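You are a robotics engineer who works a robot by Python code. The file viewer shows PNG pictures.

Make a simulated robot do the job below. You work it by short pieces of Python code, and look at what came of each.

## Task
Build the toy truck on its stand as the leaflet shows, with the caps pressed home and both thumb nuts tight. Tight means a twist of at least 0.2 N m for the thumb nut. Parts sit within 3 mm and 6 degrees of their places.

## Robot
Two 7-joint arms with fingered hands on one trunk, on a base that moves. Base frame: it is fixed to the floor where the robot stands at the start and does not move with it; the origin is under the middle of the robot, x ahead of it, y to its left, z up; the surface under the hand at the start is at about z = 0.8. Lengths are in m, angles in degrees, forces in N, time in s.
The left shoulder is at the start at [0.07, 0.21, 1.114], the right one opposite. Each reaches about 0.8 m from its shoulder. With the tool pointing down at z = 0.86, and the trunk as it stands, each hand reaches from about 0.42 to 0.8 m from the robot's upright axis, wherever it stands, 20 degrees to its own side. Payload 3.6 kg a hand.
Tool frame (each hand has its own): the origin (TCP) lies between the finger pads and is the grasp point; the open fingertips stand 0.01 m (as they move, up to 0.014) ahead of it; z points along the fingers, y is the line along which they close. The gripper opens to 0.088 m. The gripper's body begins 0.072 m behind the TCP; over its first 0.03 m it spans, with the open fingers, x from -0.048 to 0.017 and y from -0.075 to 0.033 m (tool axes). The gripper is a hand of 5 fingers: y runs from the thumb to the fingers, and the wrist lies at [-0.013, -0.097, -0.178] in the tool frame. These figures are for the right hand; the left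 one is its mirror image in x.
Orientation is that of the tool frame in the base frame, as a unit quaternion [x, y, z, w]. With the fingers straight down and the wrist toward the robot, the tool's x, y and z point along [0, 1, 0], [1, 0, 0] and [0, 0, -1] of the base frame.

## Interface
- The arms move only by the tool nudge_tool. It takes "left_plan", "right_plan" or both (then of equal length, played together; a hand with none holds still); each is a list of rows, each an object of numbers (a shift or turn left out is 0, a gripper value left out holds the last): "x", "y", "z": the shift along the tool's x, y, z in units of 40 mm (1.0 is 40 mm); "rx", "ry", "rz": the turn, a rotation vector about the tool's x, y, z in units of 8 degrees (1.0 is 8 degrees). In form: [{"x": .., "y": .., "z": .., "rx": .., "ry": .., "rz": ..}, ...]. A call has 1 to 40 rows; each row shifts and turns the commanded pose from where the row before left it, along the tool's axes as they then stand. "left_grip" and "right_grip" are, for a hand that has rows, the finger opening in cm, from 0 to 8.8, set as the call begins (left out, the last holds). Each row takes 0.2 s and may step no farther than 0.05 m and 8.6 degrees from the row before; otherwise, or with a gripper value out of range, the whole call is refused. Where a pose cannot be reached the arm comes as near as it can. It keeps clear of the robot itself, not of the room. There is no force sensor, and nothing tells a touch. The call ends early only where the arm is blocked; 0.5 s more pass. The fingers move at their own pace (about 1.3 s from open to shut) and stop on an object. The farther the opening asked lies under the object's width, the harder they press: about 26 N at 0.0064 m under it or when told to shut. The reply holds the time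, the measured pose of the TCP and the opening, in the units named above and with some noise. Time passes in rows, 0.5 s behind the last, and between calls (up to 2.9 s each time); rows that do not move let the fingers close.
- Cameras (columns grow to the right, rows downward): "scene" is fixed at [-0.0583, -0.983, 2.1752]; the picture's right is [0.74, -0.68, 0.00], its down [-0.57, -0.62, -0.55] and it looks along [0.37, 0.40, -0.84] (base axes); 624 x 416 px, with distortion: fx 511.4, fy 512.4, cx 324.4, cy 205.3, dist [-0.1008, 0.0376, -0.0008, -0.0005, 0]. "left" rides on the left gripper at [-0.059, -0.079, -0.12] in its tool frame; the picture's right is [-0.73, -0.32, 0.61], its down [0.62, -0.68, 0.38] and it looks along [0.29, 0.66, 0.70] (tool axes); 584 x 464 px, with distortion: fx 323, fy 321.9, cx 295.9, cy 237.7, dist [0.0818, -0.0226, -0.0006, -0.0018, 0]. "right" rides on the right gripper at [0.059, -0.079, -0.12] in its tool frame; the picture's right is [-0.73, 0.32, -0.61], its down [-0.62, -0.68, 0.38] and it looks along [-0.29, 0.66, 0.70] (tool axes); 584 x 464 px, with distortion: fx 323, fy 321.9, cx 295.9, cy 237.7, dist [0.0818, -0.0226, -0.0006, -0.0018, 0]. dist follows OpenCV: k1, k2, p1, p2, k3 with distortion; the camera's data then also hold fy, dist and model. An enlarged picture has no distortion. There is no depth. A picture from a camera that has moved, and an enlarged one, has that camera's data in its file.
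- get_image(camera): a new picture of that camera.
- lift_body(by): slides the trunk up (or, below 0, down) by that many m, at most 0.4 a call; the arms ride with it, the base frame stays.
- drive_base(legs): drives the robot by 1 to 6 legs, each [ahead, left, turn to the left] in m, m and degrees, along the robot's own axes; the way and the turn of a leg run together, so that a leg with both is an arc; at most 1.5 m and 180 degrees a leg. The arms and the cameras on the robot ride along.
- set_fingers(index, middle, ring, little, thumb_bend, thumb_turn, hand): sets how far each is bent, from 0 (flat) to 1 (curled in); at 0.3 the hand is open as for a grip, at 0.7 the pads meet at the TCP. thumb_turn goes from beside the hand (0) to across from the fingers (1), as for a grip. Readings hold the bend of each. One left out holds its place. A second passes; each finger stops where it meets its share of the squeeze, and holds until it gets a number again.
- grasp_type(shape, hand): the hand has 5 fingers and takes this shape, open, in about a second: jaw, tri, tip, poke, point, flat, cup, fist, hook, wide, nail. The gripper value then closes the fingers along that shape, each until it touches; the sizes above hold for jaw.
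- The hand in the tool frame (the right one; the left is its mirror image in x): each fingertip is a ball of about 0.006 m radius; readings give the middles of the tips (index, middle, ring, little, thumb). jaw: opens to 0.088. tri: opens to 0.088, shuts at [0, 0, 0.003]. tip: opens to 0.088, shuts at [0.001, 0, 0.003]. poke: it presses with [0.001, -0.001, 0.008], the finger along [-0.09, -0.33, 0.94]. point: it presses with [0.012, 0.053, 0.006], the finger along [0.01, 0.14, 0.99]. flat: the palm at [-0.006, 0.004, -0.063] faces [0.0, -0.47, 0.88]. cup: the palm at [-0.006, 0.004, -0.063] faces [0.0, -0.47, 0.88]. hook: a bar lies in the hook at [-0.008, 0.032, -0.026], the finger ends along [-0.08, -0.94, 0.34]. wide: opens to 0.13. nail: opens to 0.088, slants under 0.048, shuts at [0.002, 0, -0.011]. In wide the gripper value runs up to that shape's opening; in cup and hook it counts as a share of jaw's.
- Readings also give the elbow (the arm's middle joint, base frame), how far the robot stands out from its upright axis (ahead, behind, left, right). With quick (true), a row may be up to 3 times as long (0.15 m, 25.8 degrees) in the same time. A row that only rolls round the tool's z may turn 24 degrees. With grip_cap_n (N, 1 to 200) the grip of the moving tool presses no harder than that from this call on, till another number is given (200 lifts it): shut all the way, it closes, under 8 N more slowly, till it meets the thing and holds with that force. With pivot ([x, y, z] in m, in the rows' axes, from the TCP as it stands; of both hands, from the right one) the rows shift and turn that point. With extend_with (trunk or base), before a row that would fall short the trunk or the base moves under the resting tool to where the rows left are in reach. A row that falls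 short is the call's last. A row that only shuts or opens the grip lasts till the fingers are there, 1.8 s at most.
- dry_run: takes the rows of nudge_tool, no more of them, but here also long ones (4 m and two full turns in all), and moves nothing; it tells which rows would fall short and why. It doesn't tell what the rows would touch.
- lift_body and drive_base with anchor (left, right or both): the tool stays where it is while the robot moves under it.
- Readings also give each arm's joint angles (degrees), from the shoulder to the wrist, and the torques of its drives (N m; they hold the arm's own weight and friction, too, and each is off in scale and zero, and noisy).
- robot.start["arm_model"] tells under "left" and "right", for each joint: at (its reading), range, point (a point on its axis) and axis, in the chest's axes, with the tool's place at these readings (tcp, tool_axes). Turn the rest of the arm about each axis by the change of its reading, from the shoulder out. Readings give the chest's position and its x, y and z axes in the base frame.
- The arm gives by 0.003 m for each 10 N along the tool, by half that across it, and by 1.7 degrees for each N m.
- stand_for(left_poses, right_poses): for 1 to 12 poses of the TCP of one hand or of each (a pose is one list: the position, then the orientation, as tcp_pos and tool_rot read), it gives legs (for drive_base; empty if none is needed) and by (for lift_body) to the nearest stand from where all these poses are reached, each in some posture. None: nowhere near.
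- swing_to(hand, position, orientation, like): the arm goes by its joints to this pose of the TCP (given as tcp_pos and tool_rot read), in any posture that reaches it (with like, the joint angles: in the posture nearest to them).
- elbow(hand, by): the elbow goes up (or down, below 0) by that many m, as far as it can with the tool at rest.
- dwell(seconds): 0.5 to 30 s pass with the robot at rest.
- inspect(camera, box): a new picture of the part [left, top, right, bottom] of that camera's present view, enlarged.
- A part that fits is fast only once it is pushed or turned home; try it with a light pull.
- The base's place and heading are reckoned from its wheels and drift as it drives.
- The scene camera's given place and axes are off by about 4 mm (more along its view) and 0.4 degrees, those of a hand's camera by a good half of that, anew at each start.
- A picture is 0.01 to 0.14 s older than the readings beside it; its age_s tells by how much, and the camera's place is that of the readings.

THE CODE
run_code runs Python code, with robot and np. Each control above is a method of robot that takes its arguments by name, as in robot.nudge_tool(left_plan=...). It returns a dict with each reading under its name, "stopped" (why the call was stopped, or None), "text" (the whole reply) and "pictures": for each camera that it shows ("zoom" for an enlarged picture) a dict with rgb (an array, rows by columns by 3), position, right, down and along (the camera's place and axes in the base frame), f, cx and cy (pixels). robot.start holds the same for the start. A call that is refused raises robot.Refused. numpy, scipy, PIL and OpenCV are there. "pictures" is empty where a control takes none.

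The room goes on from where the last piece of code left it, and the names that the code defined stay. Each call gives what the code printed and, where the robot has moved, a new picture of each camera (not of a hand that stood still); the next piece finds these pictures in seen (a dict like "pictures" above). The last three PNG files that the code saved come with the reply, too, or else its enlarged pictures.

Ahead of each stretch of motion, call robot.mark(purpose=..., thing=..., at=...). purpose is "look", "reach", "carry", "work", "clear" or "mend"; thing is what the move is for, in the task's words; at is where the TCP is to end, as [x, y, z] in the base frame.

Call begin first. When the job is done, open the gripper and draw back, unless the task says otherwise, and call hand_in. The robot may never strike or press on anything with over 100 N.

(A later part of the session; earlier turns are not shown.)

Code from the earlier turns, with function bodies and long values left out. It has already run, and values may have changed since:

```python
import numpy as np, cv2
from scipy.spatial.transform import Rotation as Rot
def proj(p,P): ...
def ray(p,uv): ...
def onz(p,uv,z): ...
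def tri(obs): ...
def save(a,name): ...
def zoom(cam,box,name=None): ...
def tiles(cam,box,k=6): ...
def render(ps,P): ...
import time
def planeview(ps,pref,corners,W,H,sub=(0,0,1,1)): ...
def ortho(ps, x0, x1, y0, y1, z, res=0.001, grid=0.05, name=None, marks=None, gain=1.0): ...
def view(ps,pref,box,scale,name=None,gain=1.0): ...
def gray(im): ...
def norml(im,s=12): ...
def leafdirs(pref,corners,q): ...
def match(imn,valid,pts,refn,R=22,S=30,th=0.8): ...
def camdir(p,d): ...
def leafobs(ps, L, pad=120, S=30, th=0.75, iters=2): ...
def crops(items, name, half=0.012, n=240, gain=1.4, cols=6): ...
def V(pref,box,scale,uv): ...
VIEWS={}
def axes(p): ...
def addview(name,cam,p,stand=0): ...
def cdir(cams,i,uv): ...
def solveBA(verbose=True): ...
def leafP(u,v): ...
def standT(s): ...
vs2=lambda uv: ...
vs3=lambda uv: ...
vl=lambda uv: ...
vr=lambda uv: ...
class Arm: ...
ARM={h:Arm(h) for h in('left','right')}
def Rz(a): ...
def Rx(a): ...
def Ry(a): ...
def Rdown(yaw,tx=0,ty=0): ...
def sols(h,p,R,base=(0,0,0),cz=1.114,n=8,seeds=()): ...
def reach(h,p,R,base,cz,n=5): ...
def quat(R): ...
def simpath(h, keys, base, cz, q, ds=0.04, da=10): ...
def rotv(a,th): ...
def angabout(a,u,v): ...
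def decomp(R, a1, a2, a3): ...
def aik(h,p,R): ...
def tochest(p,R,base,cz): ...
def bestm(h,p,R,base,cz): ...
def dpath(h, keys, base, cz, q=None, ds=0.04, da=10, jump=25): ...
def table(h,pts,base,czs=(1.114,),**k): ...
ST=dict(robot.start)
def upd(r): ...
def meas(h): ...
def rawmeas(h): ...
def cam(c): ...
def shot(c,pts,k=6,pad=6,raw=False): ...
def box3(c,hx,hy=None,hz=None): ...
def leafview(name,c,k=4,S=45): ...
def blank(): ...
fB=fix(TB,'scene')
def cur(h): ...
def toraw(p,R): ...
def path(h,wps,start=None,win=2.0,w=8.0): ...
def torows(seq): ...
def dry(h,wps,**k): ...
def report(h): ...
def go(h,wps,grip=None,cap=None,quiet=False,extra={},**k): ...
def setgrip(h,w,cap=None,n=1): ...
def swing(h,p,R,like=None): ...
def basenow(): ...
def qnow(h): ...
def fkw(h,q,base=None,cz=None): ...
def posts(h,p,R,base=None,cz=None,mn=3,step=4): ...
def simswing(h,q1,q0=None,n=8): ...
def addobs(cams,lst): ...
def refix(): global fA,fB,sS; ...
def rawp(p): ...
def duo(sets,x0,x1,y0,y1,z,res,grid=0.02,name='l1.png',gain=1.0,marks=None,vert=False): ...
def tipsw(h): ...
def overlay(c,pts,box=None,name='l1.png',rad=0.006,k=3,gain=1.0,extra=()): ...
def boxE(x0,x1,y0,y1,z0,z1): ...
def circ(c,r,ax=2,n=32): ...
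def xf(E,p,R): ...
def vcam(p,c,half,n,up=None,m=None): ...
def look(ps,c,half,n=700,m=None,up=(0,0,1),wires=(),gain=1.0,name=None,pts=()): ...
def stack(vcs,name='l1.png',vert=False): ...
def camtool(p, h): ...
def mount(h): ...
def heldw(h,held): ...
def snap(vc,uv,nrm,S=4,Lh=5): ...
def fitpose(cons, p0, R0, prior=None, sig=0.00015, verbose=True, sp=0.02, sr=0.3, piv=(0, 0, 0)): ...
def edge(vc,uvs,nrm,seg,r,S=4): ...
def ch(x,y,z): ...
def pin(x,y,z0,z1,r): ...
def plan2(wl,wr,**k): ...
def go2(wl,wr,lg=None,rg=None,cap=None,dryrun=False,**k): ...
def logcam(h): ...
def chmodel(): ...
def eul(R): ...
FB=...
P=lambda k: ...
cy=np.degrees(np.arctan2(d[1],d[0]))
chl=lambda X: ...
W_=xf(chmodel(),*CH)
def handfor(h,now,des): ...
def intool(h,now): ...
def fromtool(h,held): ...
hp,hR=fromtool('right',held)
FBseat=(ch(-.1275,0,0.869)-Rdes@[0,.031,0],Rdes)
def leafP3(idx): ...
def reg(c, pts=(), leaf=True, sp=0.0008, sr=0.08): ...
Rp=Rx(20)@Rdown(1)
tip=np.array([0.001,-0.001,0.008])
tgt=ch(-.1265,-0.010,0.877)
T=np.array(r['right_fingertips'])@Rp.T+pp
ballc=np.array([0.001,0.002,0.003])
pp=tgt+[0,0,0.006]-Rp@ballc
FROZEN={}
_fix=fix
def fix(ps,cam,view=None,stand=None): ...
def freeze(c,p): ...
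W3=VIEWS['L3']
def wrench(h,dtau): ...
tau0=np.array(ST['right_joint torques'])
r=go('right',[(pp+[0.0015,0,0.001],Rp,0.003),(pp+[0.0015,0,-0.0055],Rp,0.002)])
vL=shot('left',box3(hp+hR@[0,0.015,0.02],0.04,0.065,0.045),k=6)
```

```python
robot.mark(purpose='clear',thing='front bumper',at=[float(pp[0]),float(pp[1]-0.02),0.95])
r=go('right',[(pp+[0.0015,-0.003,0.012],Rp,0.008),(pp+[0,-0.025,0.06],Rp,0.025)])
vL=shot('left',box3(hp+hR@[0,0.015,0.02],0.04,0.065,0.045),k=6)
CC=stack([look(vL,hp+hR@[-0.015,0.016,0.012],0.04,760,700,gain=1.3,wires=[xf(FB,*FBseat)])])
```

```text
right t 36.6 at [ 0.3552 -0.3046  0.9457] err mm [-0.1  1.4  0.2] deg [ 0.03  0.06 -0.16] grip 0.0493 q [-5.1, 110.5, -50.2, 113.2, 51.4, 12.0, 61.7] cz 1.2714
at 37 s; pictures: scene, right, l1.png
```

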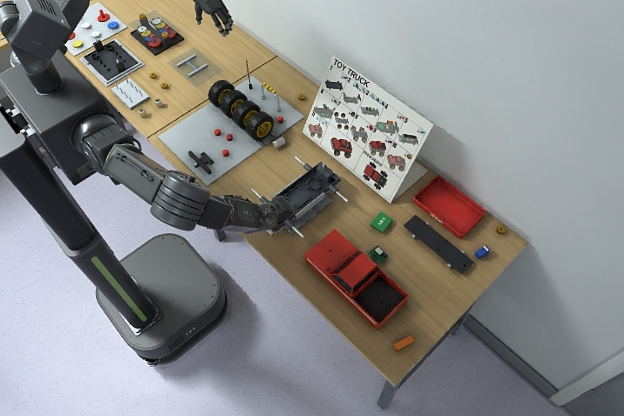

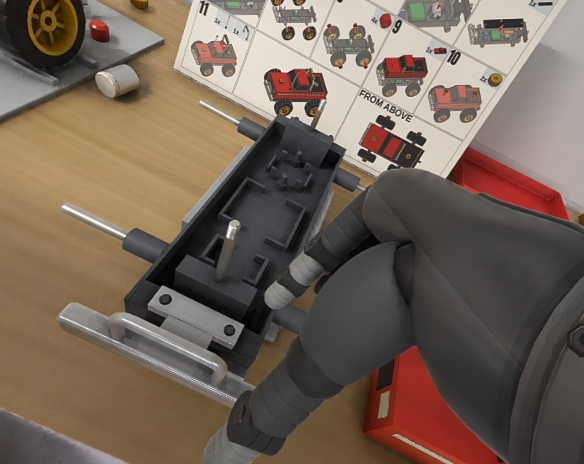

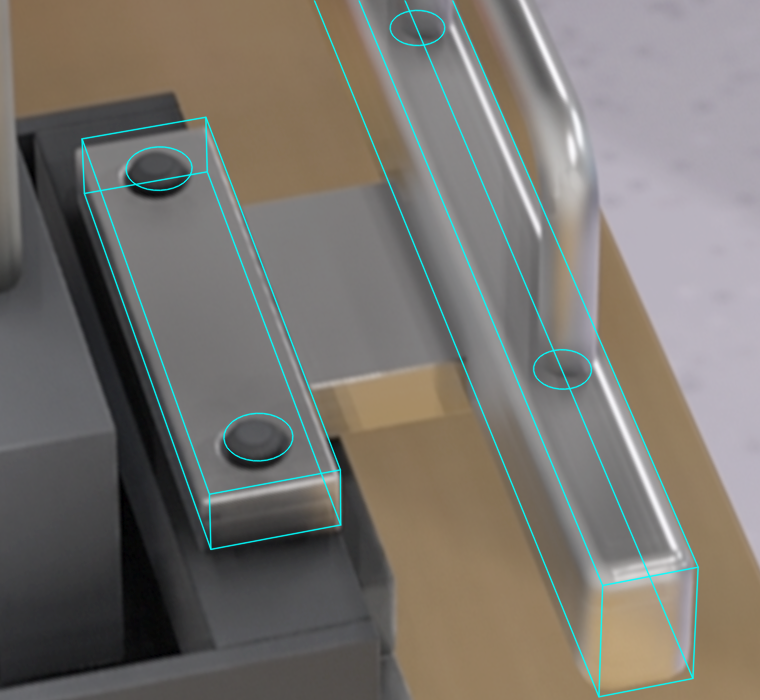

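```python
w=[((0.345,-0.28,1.0),Rx(10)@Rdown(20)),((0.38,-0.05,1.0),Rdown(90)),((0.35,0.125,0.91),Rdown(179))]
r=dry('right',w+[((0.343,0.134,0.816),Rdown(179)),((0.35,0.12,0.93),Rdown(179)),((0.48,-0.08,1.0),Rdown(90)),((0.642,-0.308,0.95),Rdown(1)),((0.642,-0.308,0.881),Rdown(1))])
if 'every row' in r['text']:
    robot.mark(purpose='reach',thing='rear bumper',at=[0.343,0.134,0.816])
    r=upd(robot.grasp_type(shape='tri',hand='right'))
    r=go('right',w,grip=0.026)
    v1=shot('right',box3((0.355,0.09,0.812),0.035,0.07,0.012),k=5)
    duo([v1,fB],0.315,0.39,0.02,0.165,0.812,0.0002,0.01,gain=1.5)
```

```text
dry 40 rows: every row is in reach
right fingertips at the last pose, as now bent (base frame): [[0.64, -0.308, 0.878], [0.636, -0.318, 0.92], [0.633, -0.331, 0.928], [0.633, -0.341, 0.933], [0.577, -0.312, 0.885]]
right t 45.8 at [0.3491 0.1254 0.9089] err mm [-0.9  0.4 -1.1] deg [0.08 0.24 0.12] grip 0.0261 q [81.1, 10.4, -113.2, 87.6, -60.4, 74.9, 68.4] cz 1.2737
at 46 s; pictures: scene, right, l1.png
```

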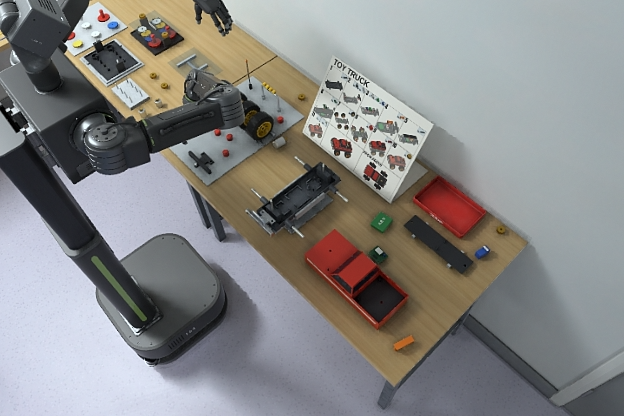

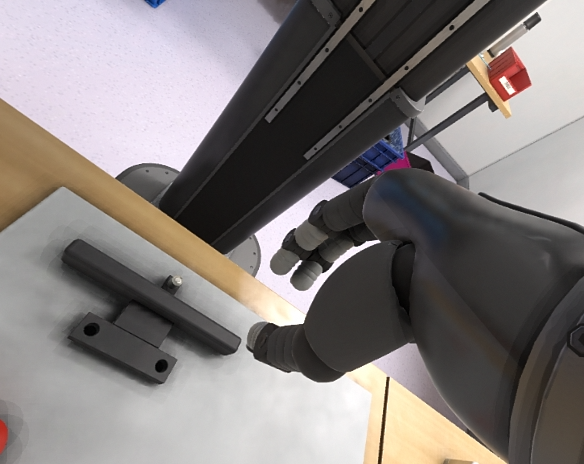

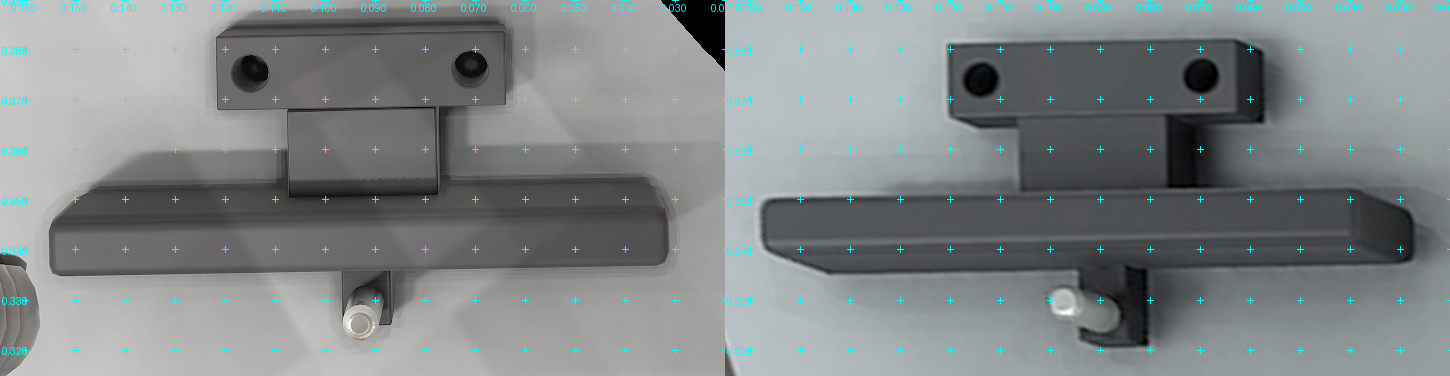

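```python
g=np.array([0.3436,0.1355,0.8162]); Rg=Rdown(181)
r=go('right',[(g+[0,0,0.035],Rg,0.025),(g,Rg,0.009)])
r=setgrip('right',0.0)
robot.mark(purpose='carry',thing='rear bumper',at=[0.643,-0.308,0.881])
r=go('right',[(g+[0,0,0.02],Rg,0.008),(g+[0.01,-0.01,0.09],Rg,0.025)])
print(ST['right_fingertips'])
RB=boxE(-.06,.06,-.005,.005,0,.016)+boxE(-.029,.029,.024,.038,0,.008)+circ((.022,.031,.008),.0036)+circ((-.022,.031,.008),.0036)
rb0=(np.array([0.3443,0.092,0.8035]),Rz(-89))
held=(Rg.T@(rb0[0]-g),Rg.T@rb0[1]); hp,hR=fromtool('right',held)
vR=shot('right',box3(hp+hR@[0,0.012,0.008],0.03,0.065,0.015),k=5)
CC=stack([look(vR,hp+hR@[0,0.015,0.008],0.07,1000,520,wires=[xf(RB,hp,hR)],gain=1.4)])
w=[((0.40,0.03,0.97),Rdown(140)),((0.50,-0.12,1.0),Rdown(75)),((0.635,-0.29,0.975),Rdown(5)),((0.645,-0.3075,0.92),Rdown(1),0.025)]
r=dry('right',w+[((0.643,-0.3075,0.88),Rdown(1),0.025)])
```

```text
right t 48.0 at [0.3439 0.1353 0.8167] err mm [ 0.3 -0.2  0.5] deg [0.   0.   0.06] grip 0.0261 q [71.5, 2.1, -120.4, 71.7, -62.0, 70.2, 58.7] cz 1.2759
right t 49.2 at [0.344  0.1355 0.8169] err mm [0.4 0.  0.7] deg [-0.08 -0.08  0.06] grip 0.0038 q [71.5, 2.1, -120.4, 71.6, -62.0, 70.2, 58.7] cz 1.2759
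  tips [[0.008, 0.0077, 0.0045], [-0.0093, 0.0088, 0.003], [-0.0212, -0.0061, -0.0474], [-0.0305, -0.0074, -0.0529], [0.0003, -0.0103, 0.0031]] bend [0.67, 0.68, 0.96, 0.97, 0.68, 1.0]
right t 51.3 at [0.3526 0.1258 0.9079] err mm [-1.   0.3  1.7] deg [ 0.08 -0.08  0.06] grip 0.0023 q [82.5, 8.4, -116.0, 85.6, -58.5, 74.2, 65.0] cz 1.2759
[[0.008, 0.0077, 0.0045], [-0.0074, 0.0086, 0.0026], [-0.0208, -0.0051, -0.0553], [-0.0304, -0.0052, -0.059], [0.0003, -0.0103, 0.0031]]
dry 29 rows: every row is in reach
right fingertips at the last pose, as now bent (base frame): [[0.648, -0.3, 0.876], [0.649, -0.315, 0.877], [0.636, -0.33, 0.935], [0.636, -0.34, 0.939], [0.63, -0.309, 0.877]]
at 51 s; pictures: scene, right, l1.png
```

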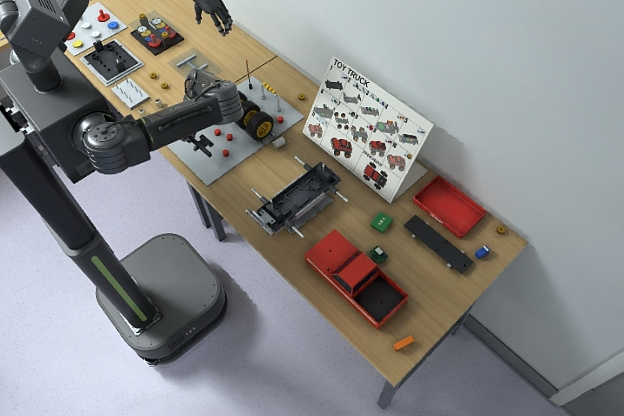

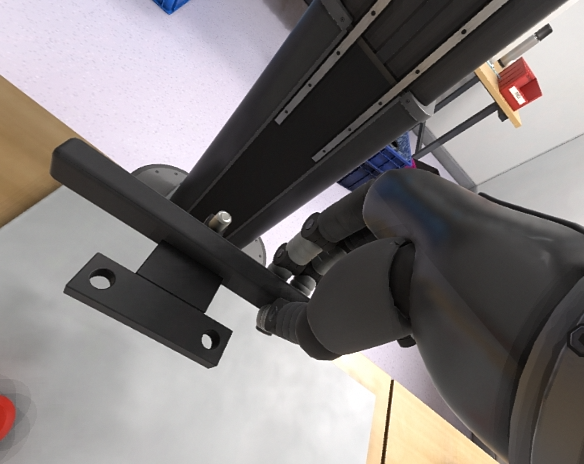

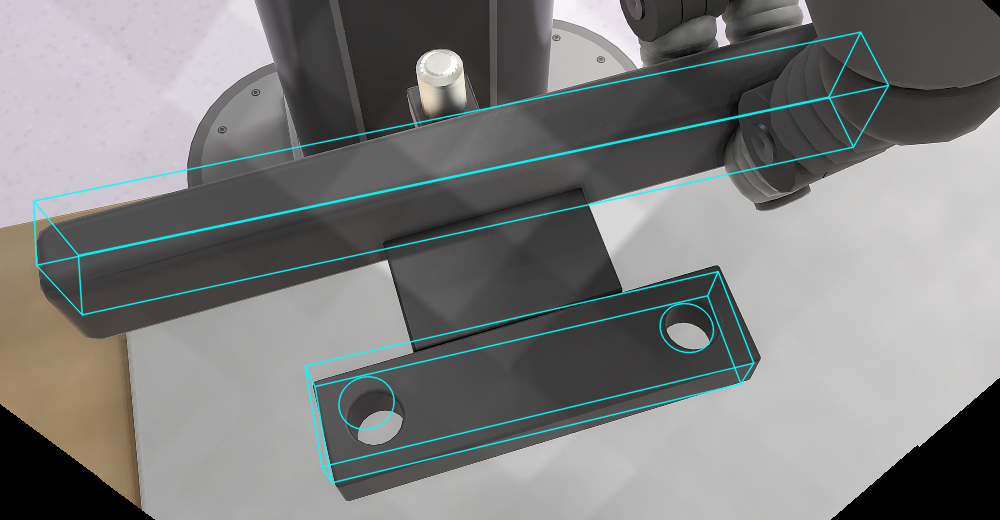

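```python
r=go('right',w); reg('right')
hp,hR=fromtool('right',held)
vR=shot('right',np.vstack([box3(hp+hR@[0,0.012,0.008],0.03,0.065,0.015),box3(ch(.12,0,.87),.015,.045,.01)]),k=5)
vL=shot('left',np.vstack([box3(hp+hR@[0,0.012,0.008],0.03,0.065,0.015),box3(ch(.12,0,.87),.015,.045,.01)]),k=6)
CC=stack([look(vR,hp+hR@[0,0.018,-0.005],0.06,950,700,wires=[[],W_],gain=1.6),look(vL,hp+hR@[0,0.02,-0.008],0.04,600,700,wires=[[],W_],gain=1.7)])
```

```text
right t 58.1 at [ 0.6454 -0.3062  0.9199] err mm [ 0.4  1.3 -0.1] deg [0.08 0.08 0.22] grip 0.0015 q [91.7, 44.0, -140.7, 55.4, -49.1, 15.0, 171.8] cz 1.2821
_tmp 82 leaflet points
reg right [-0.06  1.27 -0.73 -0.05 -0.02  0.06] cost 4.9
at 58 s; pictures: scene, right, l1.png
```

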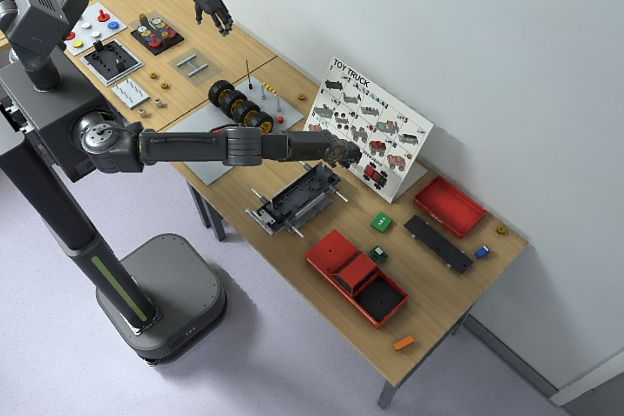

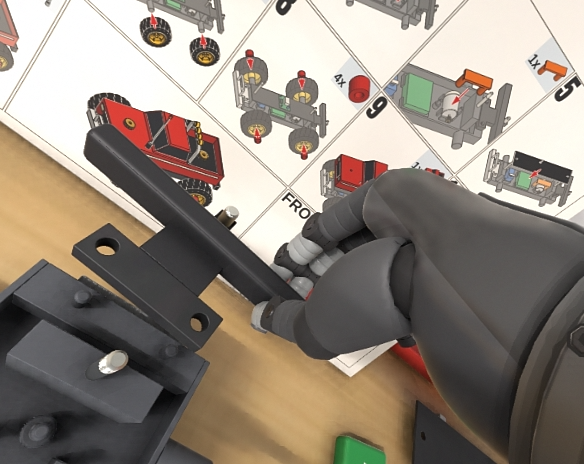

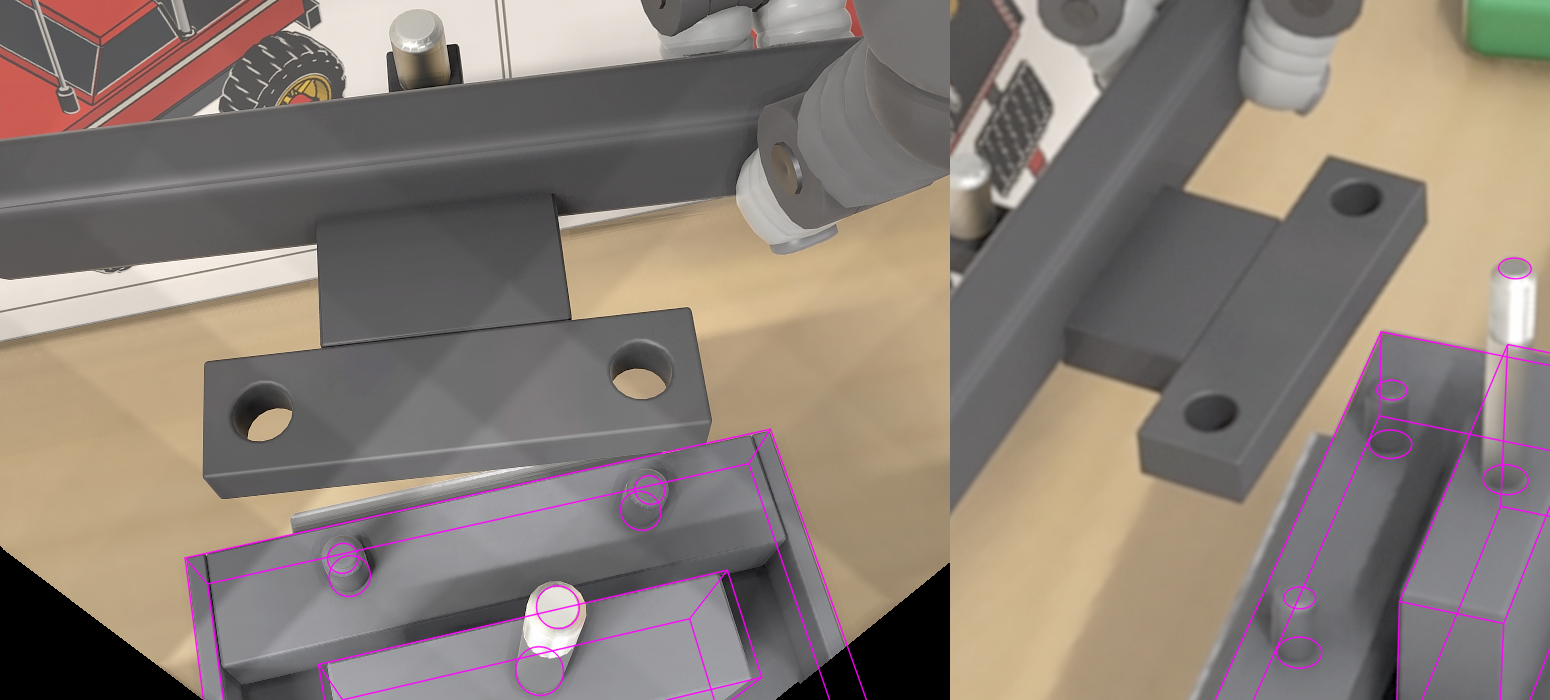

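```python
a,b=CC
cons=[(a,(205,362),(.029,.024,.008)),(a,(203,477),(.029,.038,.008)),(a,(221,499),(.029,.038,0)),(a,(691,307),(-.029,.024,.008)),(a,(712,421),(-.029,.038,.008)),(a,(261,411),(.022,.031,.008)),(a,(641,370),(-.022,.031,.008)),(a,(317,225),(.015,.005,.006)),(a,(555,194),(-.015,.005,.006)),
(b,(1137,433),(.029,.024,.008)),(b,(1238,462),(.029,.038,.008)),(b,(1243,503),(.029,.038,0)),(b,(1142,472),(.029,.024,0)),(b,(1329,156),(-.029,.024,.008)),(b,(1426,182),(-.029,.038,.008)),(b,(1211,412),(.022,.031,.008)),(b,(1356,199),(-.022,.031,.008)),(b,(1064,325),(.015,.005,.006)),(b,(1066,362),(.015,.005,0))]
fp,fR_=fitpose(cons,hp,hR,piv=(0,0.031,0)); print(eul(fR_),chl(fp+fR_@[0,.031,0]))
for ua,ub in[((343,553),(1297,596)),((647,486),(1387,388))]:
    X,res=tri([(a,np.array(ua)-a['off']),(b,np.array(ub)-b['off'])]); print('pin',chl(X),res)
held=intool('right',(fp,fR_))
Rdes=Rz(cy+90); pdes=ch(.1275,0.0002,0.8808)-Rdes@[0,.031,0]
p,R=handfor('right',(fp,fR_),(pdes,Rdes))
r=dry('right',[(p+[0,0,0.004],R,0.01,3),(p,R,0.004),(p-[0,0,0.014],R,0.004)])
```

```text
fit dp [ 4.11  4.44 -2.46] +- [0.07 0.07 0.11] drot [-3.63  0.24 -8.  ] +- [0.21 0.48 0.15] res [0.56, 0.74, 0.83, 0.22, 0.25, 0.41, 0.21, 1.1, 0.38, 0.69, 0.47, 0.57, 0.66, 0.41, 0.15, 0.58, 0.33, 1.17, 0.73]
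[ 0.05  3.64 83.  ] [0.1339 0.004  0.9048]
pin [0.1275 0.0218 0.878 ] [0.0001 0.0001]
pin [ 0.1275 -0.0218  0.8783] [0. 0.]
dry 10 rows: every row is in reach
right fingertips at the last pose, as now bent (base frame): [[0.65, -0.3, 0.876], [0.651, -0.313, 0.876], [0.642, -0.334, 0.933], [0.643, -0.344, 0.936], [0.633, -0.308, 0.876]]
at 58 s; pictures: scene
```

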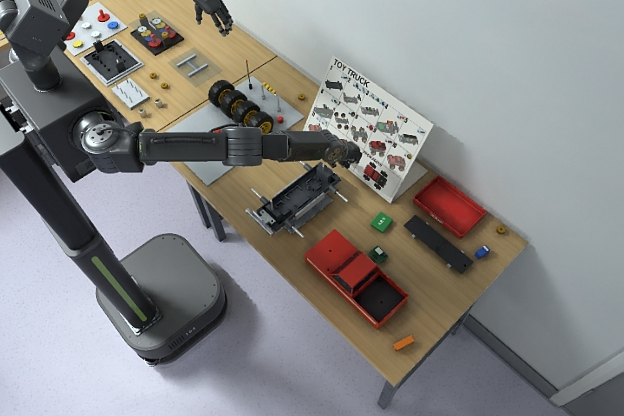

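```python
print(ST['right_fingertips'],ST['right_bend'])
r=go('right',[(p+[0,0,0.004],R,0.01,3),(p,R,0.004)]); reg('right')
print(ST['right_fingertips'],ST['right_bend'])
hp,hR=fromtool('right',held)
vR=shot('right',np.vstack([box3(hp+hR@[0,0.012,0.008],0.03,0.045,0.015),box3(ch(.12,0,.87),.015,.045,.01)]),k=5)
vL=shot('left',np.vstack([box3(hp+hR@[0,0.012,0.008],0.03,0.065,0.015),box3(ch(.12,0,.87),.015,.045,.01)]),k=6)
CC=stack([look(vR,hp+hR@[0,0.028,0.0],0.045,900,560,wires=[xf(RB,hp,hR),W_],gain=1.6),look(vL,hp+hR@[0,0.026,-0.002],0.035,600,560,wires=[xf(RB,hp,hR),W_],gain=1.7)])
```

```text
[[0.0074, 0.0076, 0.0038], [-0.0062, 0.0071, 0.0027], [-0.021, -0.0042, -0.0555], [-0.0304, -0.0052, -0.059], [0.0017, -0.0099, 0.0033]] [0.67, 0.69, 1.0, 1.0, 0.68, 1.0]
right t 59.8 at [ 0.6448 -0.3071  0.8931] err mm [-0.2  0.9 -0.1] deg [0.   0.19 0.2 ] grip 0.0018 q [75.5, 44.7, -115.0, 41.1, -39.6, 26.5, 142.6] cz 1.2821
_tmp 80 leaflet points
reg right [ 0.11  0.99 -0.38 -0.04  0.02 -0.01] cost 2.6
[[0.0083, 0.0066, 0.0042], [-0.0078, 0.0089, 0.0037], [-0.021, -0.0042, -0.0555], [-0.0304, -0.0052, -0.059], [-0.001, -0.0104, 0.0026]] [0.68, 0.67, 1.0, 1.0, 0.68, 1.0]
at 60 s; pictures: scene, right, l1.png
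```

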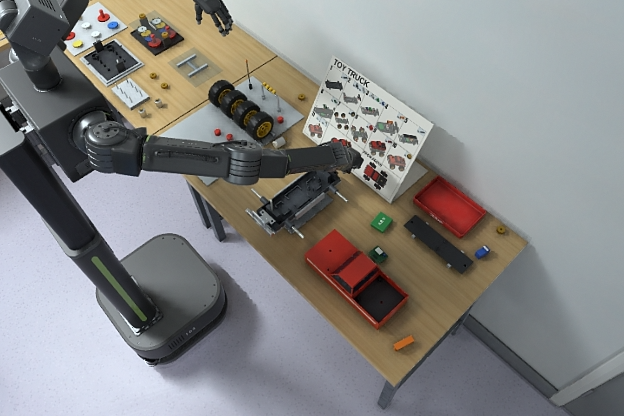

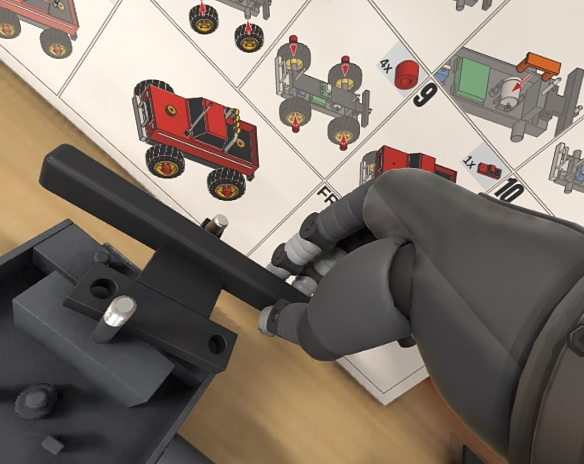

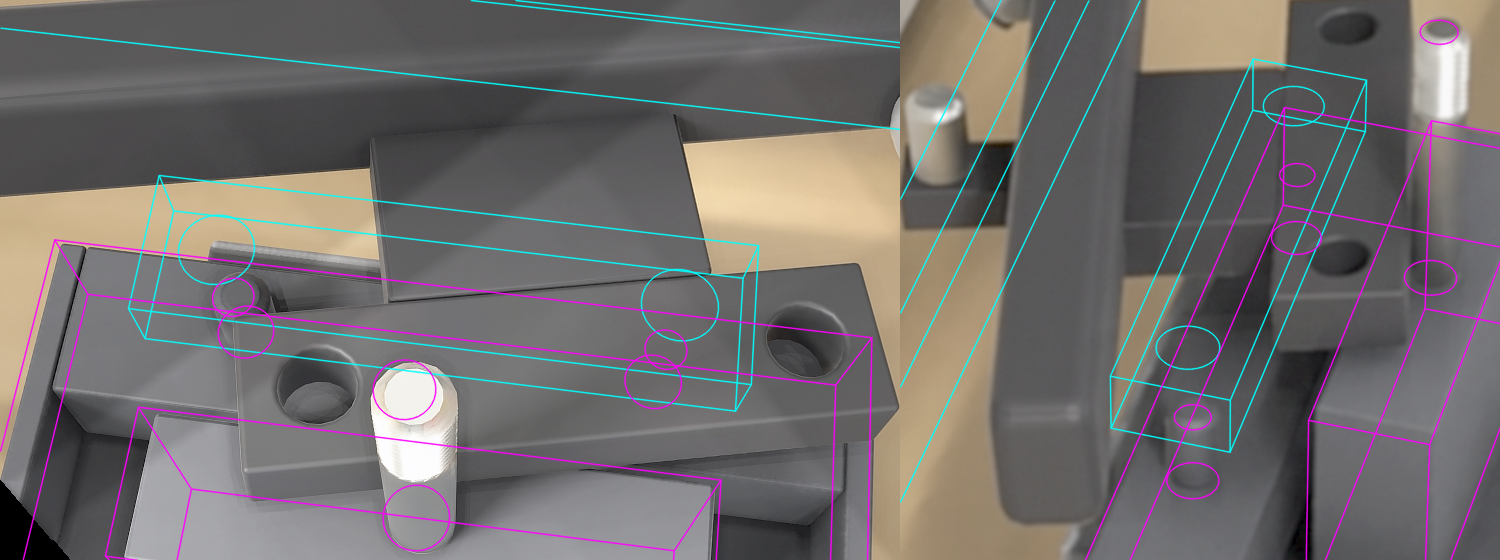

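```python
a,b=CC
cons=[(a,(234,316),(.029,.024,.008)),(a,(244,471),(.029,.038,.008)),(a,(253,501),(.029,.038,0)),(a,(859,263),(-.029,.024,.008)),(a,(899,407),(-.029,.038,.008)),(a,(318,384),(.022,.031,.008)),(a,(806,339),(-.022,.031,.008)),(a,(372,139),(.015,.005,.006)),(a,(678,113),(-.015,.005,.006)),
(b,(1271,294),(.029,.024,.008)),(b,(1404,292),(.029,.038,.008)),(b,(1406,346),(.029,.038,0)),(b,(1276,351),(.029,.024,0)),(b,(1339,257),(.022,.031,.008)),(b,(1348,26),(-.022,.031,.008)),(b,(1122,225),(.015,.005,.006))]
fp,fR_=fitpose(cons,hp,hR,piv=(0,0.031,0)); print(eul(fR_),chl(fp+fR_@[0,.031,0]),chl(fp+fR_@[0.029,.038,0]))
h2=intool('right',(fp,fR_)); print(np.degrees(Rot.from_matrix(h2[1]@(Rg.T@rb0[1]).T).as_rotvec()),np.degrees(Rot.from_matrix(held[1]@(Rg.T@rb0[1]).T).as_rotvec()))
for hh in(held,h2): print(hh[0]+hh[1]@[-.044,0,.01])
print(ST['right_joint torques'])
vR=shot('right',box3(cur('right')[0],0.03,0.03,0.025),k=5); vL=shot('left',box3(cur('right')[0],0.04,0.04,0.04),k=6)
CC=stack([look(vR,cur('right')[0]+[0,0,0.005],0.03,600,600,gain=1.5),look(vL,cur('right')[0]+[0,0,0.005],0.04,600,600,gain=1.5)])
```

```text
fit dp [ -9.19 -11.89   5.16] +- [0.08 0.07 0.13] drot [ 3.19  3.43 14.2 ] +- [0.25 0.41 0.12] res [0.24, 0.15, 0.4, 0.63, 0.47, 0.14, 0.36, 0.38, 0.26, 0.64, 0.29, 0.38, 0.42, 0.26, 0.18, 1.34]
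[  2.94  -3.64 105.17] [ 0.1181 -0.0115  0.886 ] [0.1043 0.0148 0.8882]
[ 3.8755 -0.0847 -6.0775] [ 0.3047 -3.6275  8.0021]
[ 0.0007 -0.0021  0.0024]
[-0.0025 -0.0016  0.0015]
[15.21, 1.05, 2.37, -2.29, 0.06, -0.21, 0.05]
at 60 s; pictures: l1.png
```

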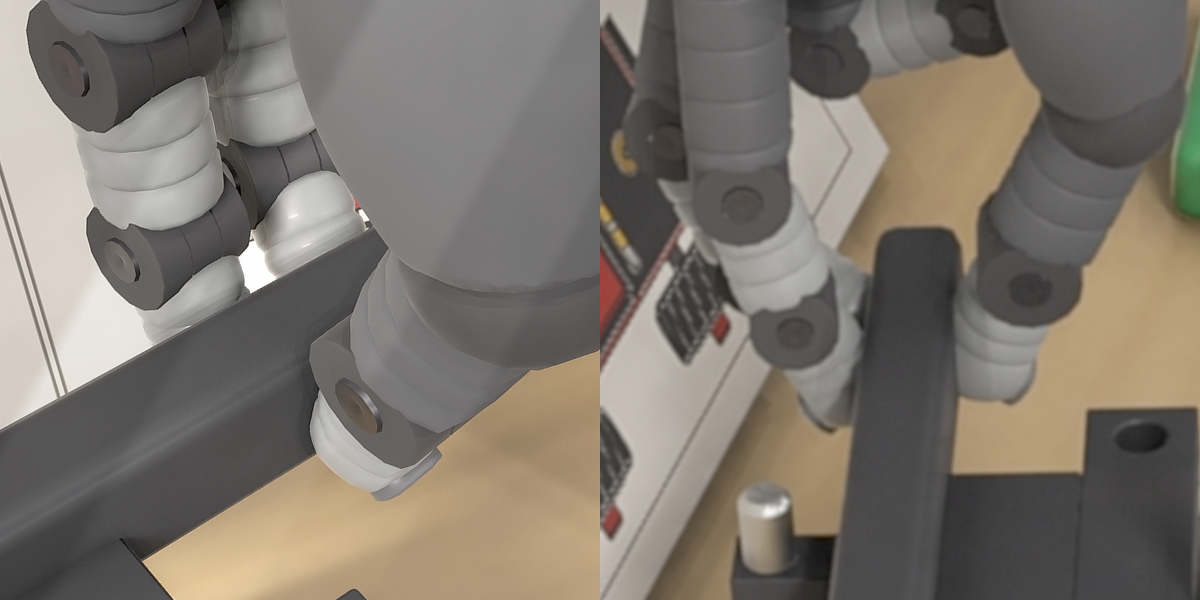

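```python
robot.mark(purpose='mend',thing='rear bumper',at=[0.643,-0.308,0.881])
pc,Rc=cur('right')
r=go('right',[(pc+[0.004,0,0.008],Rc,0.004)],grip=0.006); reg('right')
print(ST['right_fingertips'],ST['right_bend'])
hp,hR=fromtool('right',(Rg.T@(rb0[0]-g),Rg.T@rb0[1]))
def both(c,hx,hy,hz,kr=5,kl=6): return shot('right',box3(c,hx,hy,hz),k=kr),shot('left',box3(c,hx,hy,hz),k=kl)
vR,vL=both(hp+hR@[0,0.02,0],0.035,0.05,0.02)
CC=stack([look(vR,hp+hR@[0,0.028,0.0],0.048,900,560,wires=[xf(RB,hp,hR),W_],gain=1.6),look(vL,hp+hR@[0,0.026,-0.002],0.038,600,560,wires=[xf(RB,hp,hR),W_],gain=1.7)])
```

```text
right t 61.7 at [ 0.6504 -0.3065  0.9006] err mm [ 1.4  1.5 -0.6] deg [0.09 0.11 0.2 ] grip 0.0079 q [76.4, 44.5, -115.3, 40.7, -39.9, 27.4, 143.0] cz 1.2821
_tmp 83 leaflet points
reg right [-0.51  0.92  0.03 -0.04 -0.01 -0.05] cost 2.8
[[0.0072, 0.0092, 0.0028], [-0.0077, 0.0108, 0.0031], [-0.0211, -0.0061, -0.0494], [-0.03, -0.0062, -0.0563], [-0.0006, -0.0102, 0.0019]] [0.67, 0.67, 0.98, 0.99, 0.66, 1.0]
at 62 s; pictures: scene, right, l1.png
```

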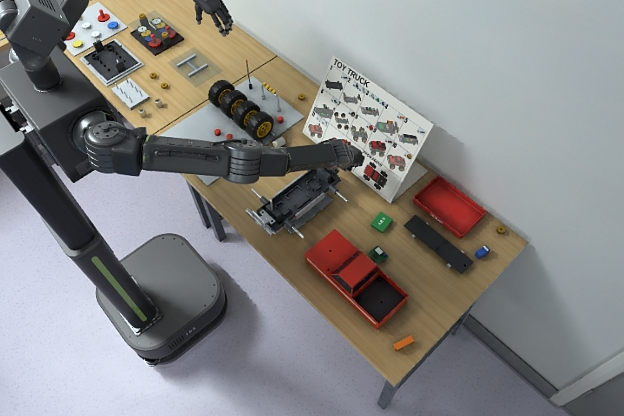

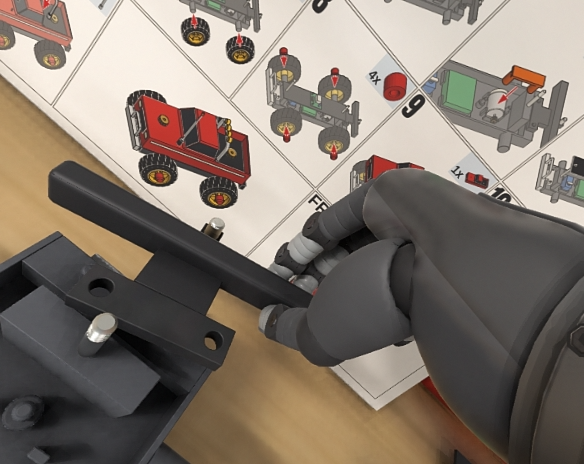

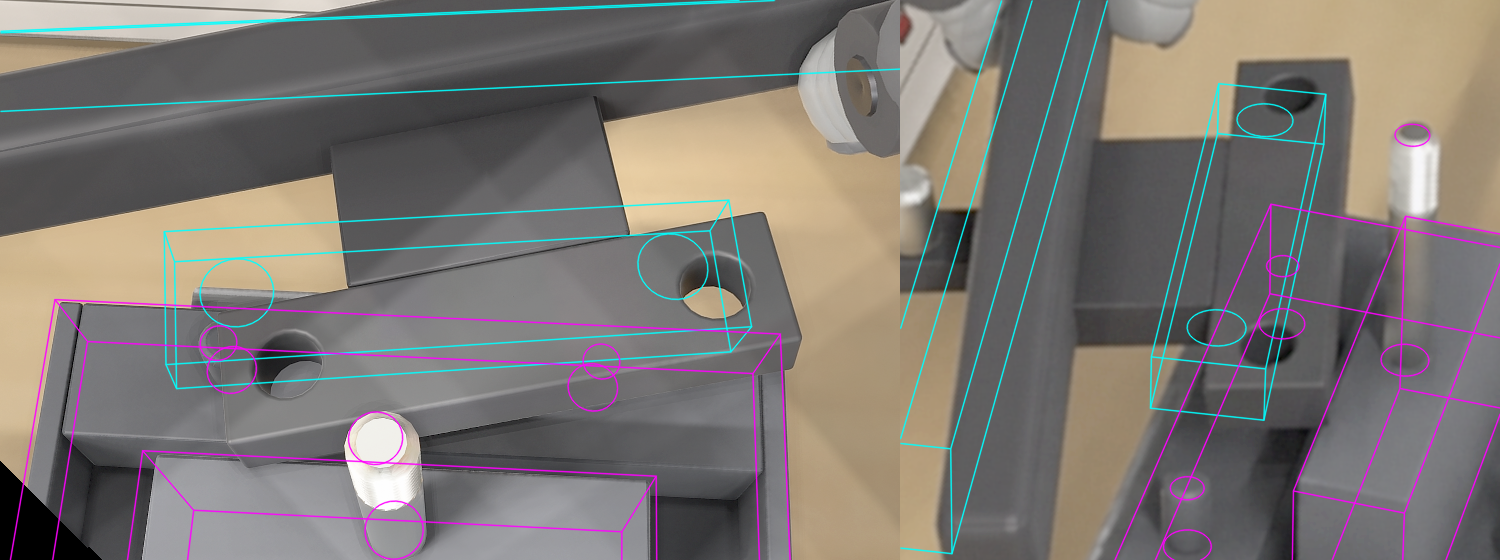

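```python
a,b=CC
cons=[(a,(229,442),(.029,.038,.008)),(a,(246,468),(.029,.038,0)),(a,(765,211),(-.029,.024,.008)),(a,(802,337),(-.029,.038,.008)),(a,(286,363),(.022,.031,.008)),(a,(716,285),(-.022,.031,.008)),(a,(331,146),(.015,.005,.006)),(a,(597,96),(-.015,.005,.006)),
(b,(1204,385),(.029,.024,.008)),(b,(1326,385),(.029,.038,.008)),(b,(1266,345),(.022,.031,.008)),(b,(1291,93),(-.022,.031,.008)),(b,(1239,61),(-.029,.024,.008)),(b,(1349,59),(-.029,.038,.008)),(b,(1075,309),(.015,.005,.006))]
fp,fR_=fitpose(cons,hp,hR,piv=(0,0.031,0)); print(eul(fR_),chl(fp+fR_@[0,.031,0]),chl(fp+fR_@[0.029,.038,0]))
h2=intool('right',(fp,fR_)); print(np.degrees(Rot.from_matrix(h2[1]@(Rg.T@rb0[1]).T).as_rotvec()),h2[0]+h2[1]@[-.044,0,.01])
```

```text
fit dp [-4.24 -6.05 -2.28] +- [0.07 0.07 0.11] drot [-9.46  3.36  4.09] +- [0.21 0.38 0.12] res [0.34, 0.24, 0.35, 0.33, 0.22, 0.14, 0.15, 0.1, 0.64, 0.39, 0.44, 0.45, 0.25, 0.17, 1.29]
[  4.56   5.04 103.25] [ 0.1236 -0.0109  0.8887] [0.1107 0.0159 0.8867]
[ 5.0568 -8.7734 -3.8623] [-0.0019 -0.0012  0.0011]
at 62 s; pictures: none, as the robot has not moved
```

```python
r=setgrip('right',0.002,n=2)
held=h2
pdes=ch(.129,0.0002,0.890)-Rdes@[0,.031,0]
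p,R=handfor('right',(fp,fR_),(pdes,Rdes)); pc,Rc=cur('right')
r=go('right',[(pc+[0.001,0,0.005],Rc,0.003),(p,R,0.004,2)]); reg('right')
print(ST['right_fingertips'],ST['right_bend'])
hp,hR=fromtool('right',held)
vR,vL=both(hp+hR@[0,0.02,0],0.035,0.05,0.02)
CC=stack([look(vR,hp+hR@[0,0.028,0.0],0.048,900,560,wires=[xf(RB,hp,hR),W_],gain=1.6),look(vL,hp+hR@[0,0.026,-0.002],0.038,600,560,wires=[xf(RB,hp,hR),W_],gain=1.7)])
```

```text
right t 62.4 at [ 0.6505 -0.3066  0.9006] err mm [ 1.5  1.4 -0.6] deg [0.09 0.11 0.2 ] grip 0.0057 q [76.4, 44.5, -115.3, 40.7, -39.9, 27.4, 143.0] cz 1.2821
  tips [[0.0059, 0.0079, 0.0022], [-0.0038, 0.0083, 0.0031], [-0.0208, -0.0046, -0.0543], [-0.0312, -0.0051, -0.059], [-0.0006, -0.0102, 0.0019]] bend [0.69, 0.67, 1.0, 1.0, 0.66, 1.0]
right t 64.8 at [ 0.6461 -0.305   0.8998] err mm [ 0.5  0.8 -1.6] deg [-0.15  0.02  0.21] grip 0.0057 q [80.3, 48.7, -123.4, 52.3, -40.2, 13.6, 159.5] cz 1.2821
_tmp 95 leaflet points
reg right [ 0.48  1.23 -0.82 -0.03  0.04 -0.04] cost 5.0
[[0.0089, 0.0078, 0.0034], [-0.0073, 0.0101, 0.0026], [-0.0211, -0.0046, -0.0547], [-0.0312, -0.0051, -0.059], [-0.0006, -0.0102, 0.0019]] [0.67, 0.67, 1.0, 1.0, 0.66, 1.0]
at 65 s; pictures: scene, right, l1.png
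```

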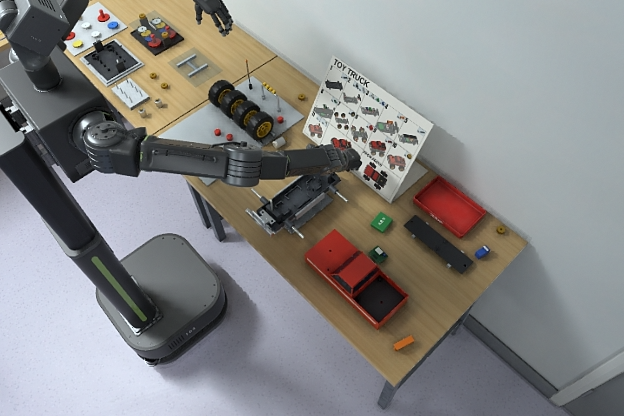

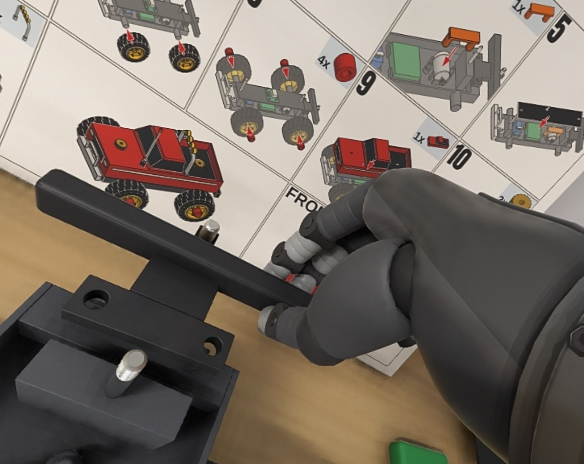

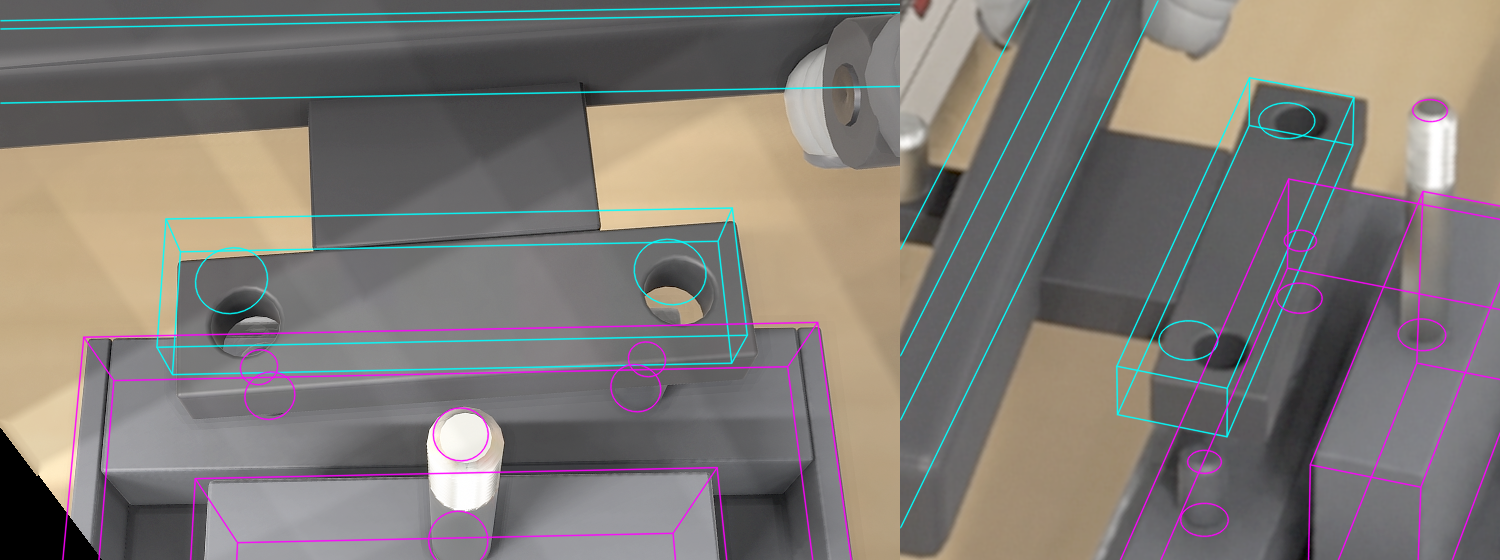

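```python
class Model:
    def __init__(s): s.P=[];s.T=[];s.N1=[];s.N2=[];s.boxes=[];s.W=[];s.cyl=[]
    def box(s,x0,x1,y0,y1,z0,z1,use=True,step=0.002,inset=0.0,skip=()):
        lo=np.array([x0,y0,z0]);hi=np.array([x1,y1,z1]); s.boxes.append((lo,hi)); s.W+=boxE(x0,x1,y0,y1,z0,z1)
        if not use: return s
        I=np.eye(3)
        for a in range(3):
            b,c=(a+1)%3,(a+2)%3; Ln=hi[a]-lo[a]
            if a in skip: continue
            n=max(2,int(Ln/step))
            for sb in(0,1):
                for sc in(0,1):
                    for t in (np.arange(n)+0.5)/n:
                        P=np.zeros(3); P[a]=lo[a]+Ln*(0.08+0.84*t); P[b]=(lo,hi)[sb][b]-inset*(2*sb-1); P[c]=(lo,hi)[sc][c]-inset*(2*sc-1)
                        s.P.append(P); s.T.append(I[a]); s.N1.append(I[b]*(2*sb-1)); s.N2.append(I[c]*(2*sc-1))
        return s
    def ring(s,c,r,ax=2,sign=1,n=24,outer=False):
        s.W+=circ(c,r,ax); I=np.eye(3)
        for t in np.arange(n)*2*np.pi/n:
            e=I[(ax+1)%3]*np.cos(t)+I[(ax+2)%3]*np.sin(t); s.P.append(np.array(c)+r*e); s.T.append(np.cross(I[ax],e)); s.N1.append(I[ax]*sign); s.N2.append(e if outer else I[ax]*sign)
        return s
    def tube(s,A,B,r,n=8):
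        s.cyl.append((np.array(A,float),np.array(B,float),r,n)); return s
    def samples(s,o):
        P,T,N1,N2=(np.array(x).reshape(-1,3) for x in(s.P,s.T,s.N1,s.N2)); d=o-P; d/=np.linalg.norm(d,axis=1,keepdims=True)
        k=np.maximum((d*N1).sum(1),(d*N2).sum(1))>0.12; P,T=P[k],T[k]
        for A,B,r,n in s.cyl:
            t=(B-A)/np.linalg.norm(B-A); Q=A+(B-A)*((np.arange(n)+.5)/n)[:,None]; v=o-Q; v-=np.outer(v@t,t); D=np.linalg.norm(v,axis=1,keepdims=True); v/=D; w=np.cross(t,v)
            for sg in(-1,1): P=np.vstack([P,Q+r*(v*r/D+sg*w*np.sqrt(1-(r/D)**2))]); T=np.vstack([T,np.tile(t,(n,1))])
        d=o-P; d/=np.linalg.norm(d,axis=1,keepdims=True); k=np.ones(len(P),bool)
        for lo,hi in s.boxes:
            with np.errstate(divide='ignore',invalid='ignore'):
                t1=(lo+0.0008-P)/d; t2=(hi-0.0008-P)/d
            tn=np.minimum(t1,t2).max(1); tf=np.maximum(t1,t2).min(1); k&=~((tf>np.maximum(tn,0.0005)))
        return P[k],T[k]
    def wire(s,p,R,o=None):
        if o is None: return xf(s.W,p,R)
        P,T=s.samples(R.T@(o-p)); return xf([np.array([a-0.0006*t,a+0.0006*t]) for a,t in zip(P,T)],p,R)
def track(M,vcs,p0,R0,S=(0.003,0.002,0.0012,0.0007,0.0005),piv=(0,0,0),sp=0.01,sr=0.15,verbose=True,starts=12,free=None):
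    piv=np.array(piv,float); G=[]
    for vc in vcs:
        mpp=np.linalg.norm(p0+R0@piv-vc['position'])/vc['f']; im=np.log(vc['rgb'].astype(np.float32)+25); g=cv2.GaussianBlur(im,(0,0),max(0.8,0.00013/mpp))
        ok=cv2.erode((vc['rgb'].sum(-1)>0).astype(np.uint8),np.ones((7,7)))[...,None]
        G.append((cv2.Sobel(g,cv2.CV_32F,1,0)*ok/8/mpp*0.0003,cv2.Sobel(g,cv2.CV_32F,0,1)*ok/8/mpp*0.0003,mpp))
    def prof(p,R,Sx):
        out=[]
        for vc,(gx,gy,mpp) in zip(vcs,G):
            P,T=M.samples(R.T@(vc['position']-p)); Pw=P@R.T+p; uv=proj(vc,Pw); t=proj(vc,Pw+T@R.T*1e-4)-uv; t/=np.linalg.norm(t,axis=1,keepdims=True); n=np.c_[-t[:,1],t[:,0]]
            s=np.linspace(-Sx,Sx,41)/mpp; Q=(uv[:,None]+s[None,:,None]*n[:,None]).astype(np.float32)
            ax=cv2.remap(gx,Q[...,0],Q[...,1],cv2.INTER_LINEAR); ay=cv2.remap(gy,Q[...,0],Q[...,1],cv2.INTER_LINEAR)
            gn=np.linalg.norm(ax*n[:,None,:1]+ay*n[:,None,1:],axis=-1); gt=np.linalg.norm(ax*t[:,None,:1]+ay*t[:,None,1:],axis=-1)
            e=np.maximum(gn-1.5*gt,0); e=e/(e+0.08)
            out.append((vc,P,uv,n,s,e,mpp))
        return out
    def run(p,R,Ss):
        for Sx in Ss:
            for rep in range(2):
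                A=[];bb=[]; c=p+R@piv
                for vc,P,uv,n,s,e,mpp in prof(p,R,Sx):
                    ew=e*np.exp(-0.5*(s*mpp/Sx)**2); k=ew.argmax(1); i=np.arange(len(k)); w=e[i,k]*(k>0)*(k<40); r=s[k]*mpp
                    Pw=P@R.T+p; m=n[:,:1]*vc['right']+n[:,1:]*vc['down']; d=Pw-vc['position']; dz=d@vc['along']
                    m=m-vc['along']*((m*d).sum(1)/dz)[:,None]; m*=(vc['f']*mpp/dz)[:,None]
                    w=w/np.sqrt(1+(r/(0.45*Sx))**2)/0.0003
                    A.append(np.c_[m,np.cross(Pw-c,m)]*w[:,None]); bb.append(r*w)
                sg=np.r_[np.broadcast_to(sp,3),np.broadcast_to(sr,3)]; x0=np.r_[p0+R0@piv-c,Rot.from_matrix(R0@R.T).as_rotvec()]
                A=np.vstack(A+[np.diag(1/sg)]); x=np.linalg.lstsq(A,np.concatenate(bb+[x0/sg]),rcond=None)[0]
                R=Rot.from_rotvec(x[3:]).as_matrix()@R; p=c+x[:3]-R@piv
        sc=[o[5][:,16:25].max(1).mean() for o in prof(p,R,0.0008)]
        return np.mean(sc),p,R,sc,A
    best=None; rg=np.random.default_rng(1)
    for k in range(starts):
        R=Rot.from_rotvec(rg.normal(size=3)*np.minimum(0.04,sr)*(k>0)).as_matrix()@R0; p=p0+R0@piv+rg.normal(size=3)*np.minimum(0.002,sp)*(k>0)-R@piv
        o=run(p,R,S)
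        if best is None or o[0]>best[0]: best=o
    _,p,R,sc,A=best; sd=2*np.sqrt(np.diag(np.linalg.inv(A.T@A)))
    if verbose: print('track dp',np.round((p+R@piv-p0-R0@piv)*1e3,1),'+-',np.round(sd[:3]*1e3,1),'drot',np.round(np.degrees(Rot.from_matrix(R@R0.T).as_rotvec()),1),'+-',np.round(np.degrees(sd[3:]),1),'score',np.round(sc,2))
    return p,R
def draw(vcs,items,name='l1.png',vert=False):
    for vc in vcs:
        im=vc['rgb'].copy()
        for it,col in zip(items,[(0,255,255),(255,0,255),(0,255,0),(255,255,0)]):
            E=it[0].wire(it[1],it[2],vc['position']) if isinstance(it,tuple) else it
            for e in E: cv2.polylines(im,[np.round(proj(vc,e)*16).astype(np.int32)],False,col,1,cv2.LINE_AA,4)
        vc['im']=im
    return stack(vcs,name,vert)
MRB=Model().box(-.029,.029,.024,.038,0,.008).box(-.015,.015,.005,.024,0,.006,skip=(0,2)).box(-.06,.06,-.005,.005,0,.016,use=False).ring((.022,.031,.008),.0036).ring((-.022,.031,.008),.0036)
t0=time.time(); fp,fR_=track(MRB,CC,hp,hR,piv=(0,.031,0)); print(time.time()-t0,eul(fR_),chl(fp+fR_@[0,.031,0]))
_=draw(CC,[(MRB,fp,fR_)])
```

```text
track dp [-2.1 -1.3 -1.4] +- [0.2 0.1 0.2] drot [-0.8 -5.4  2.9] +- [0.4 0.9 0.3] score [0.65 0.55]
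0.8532218933105469 [-5.36  1.   93.9 ] [ 0.1269 -0.001   0.8886]
at 65 s; pictures: l1.png
```

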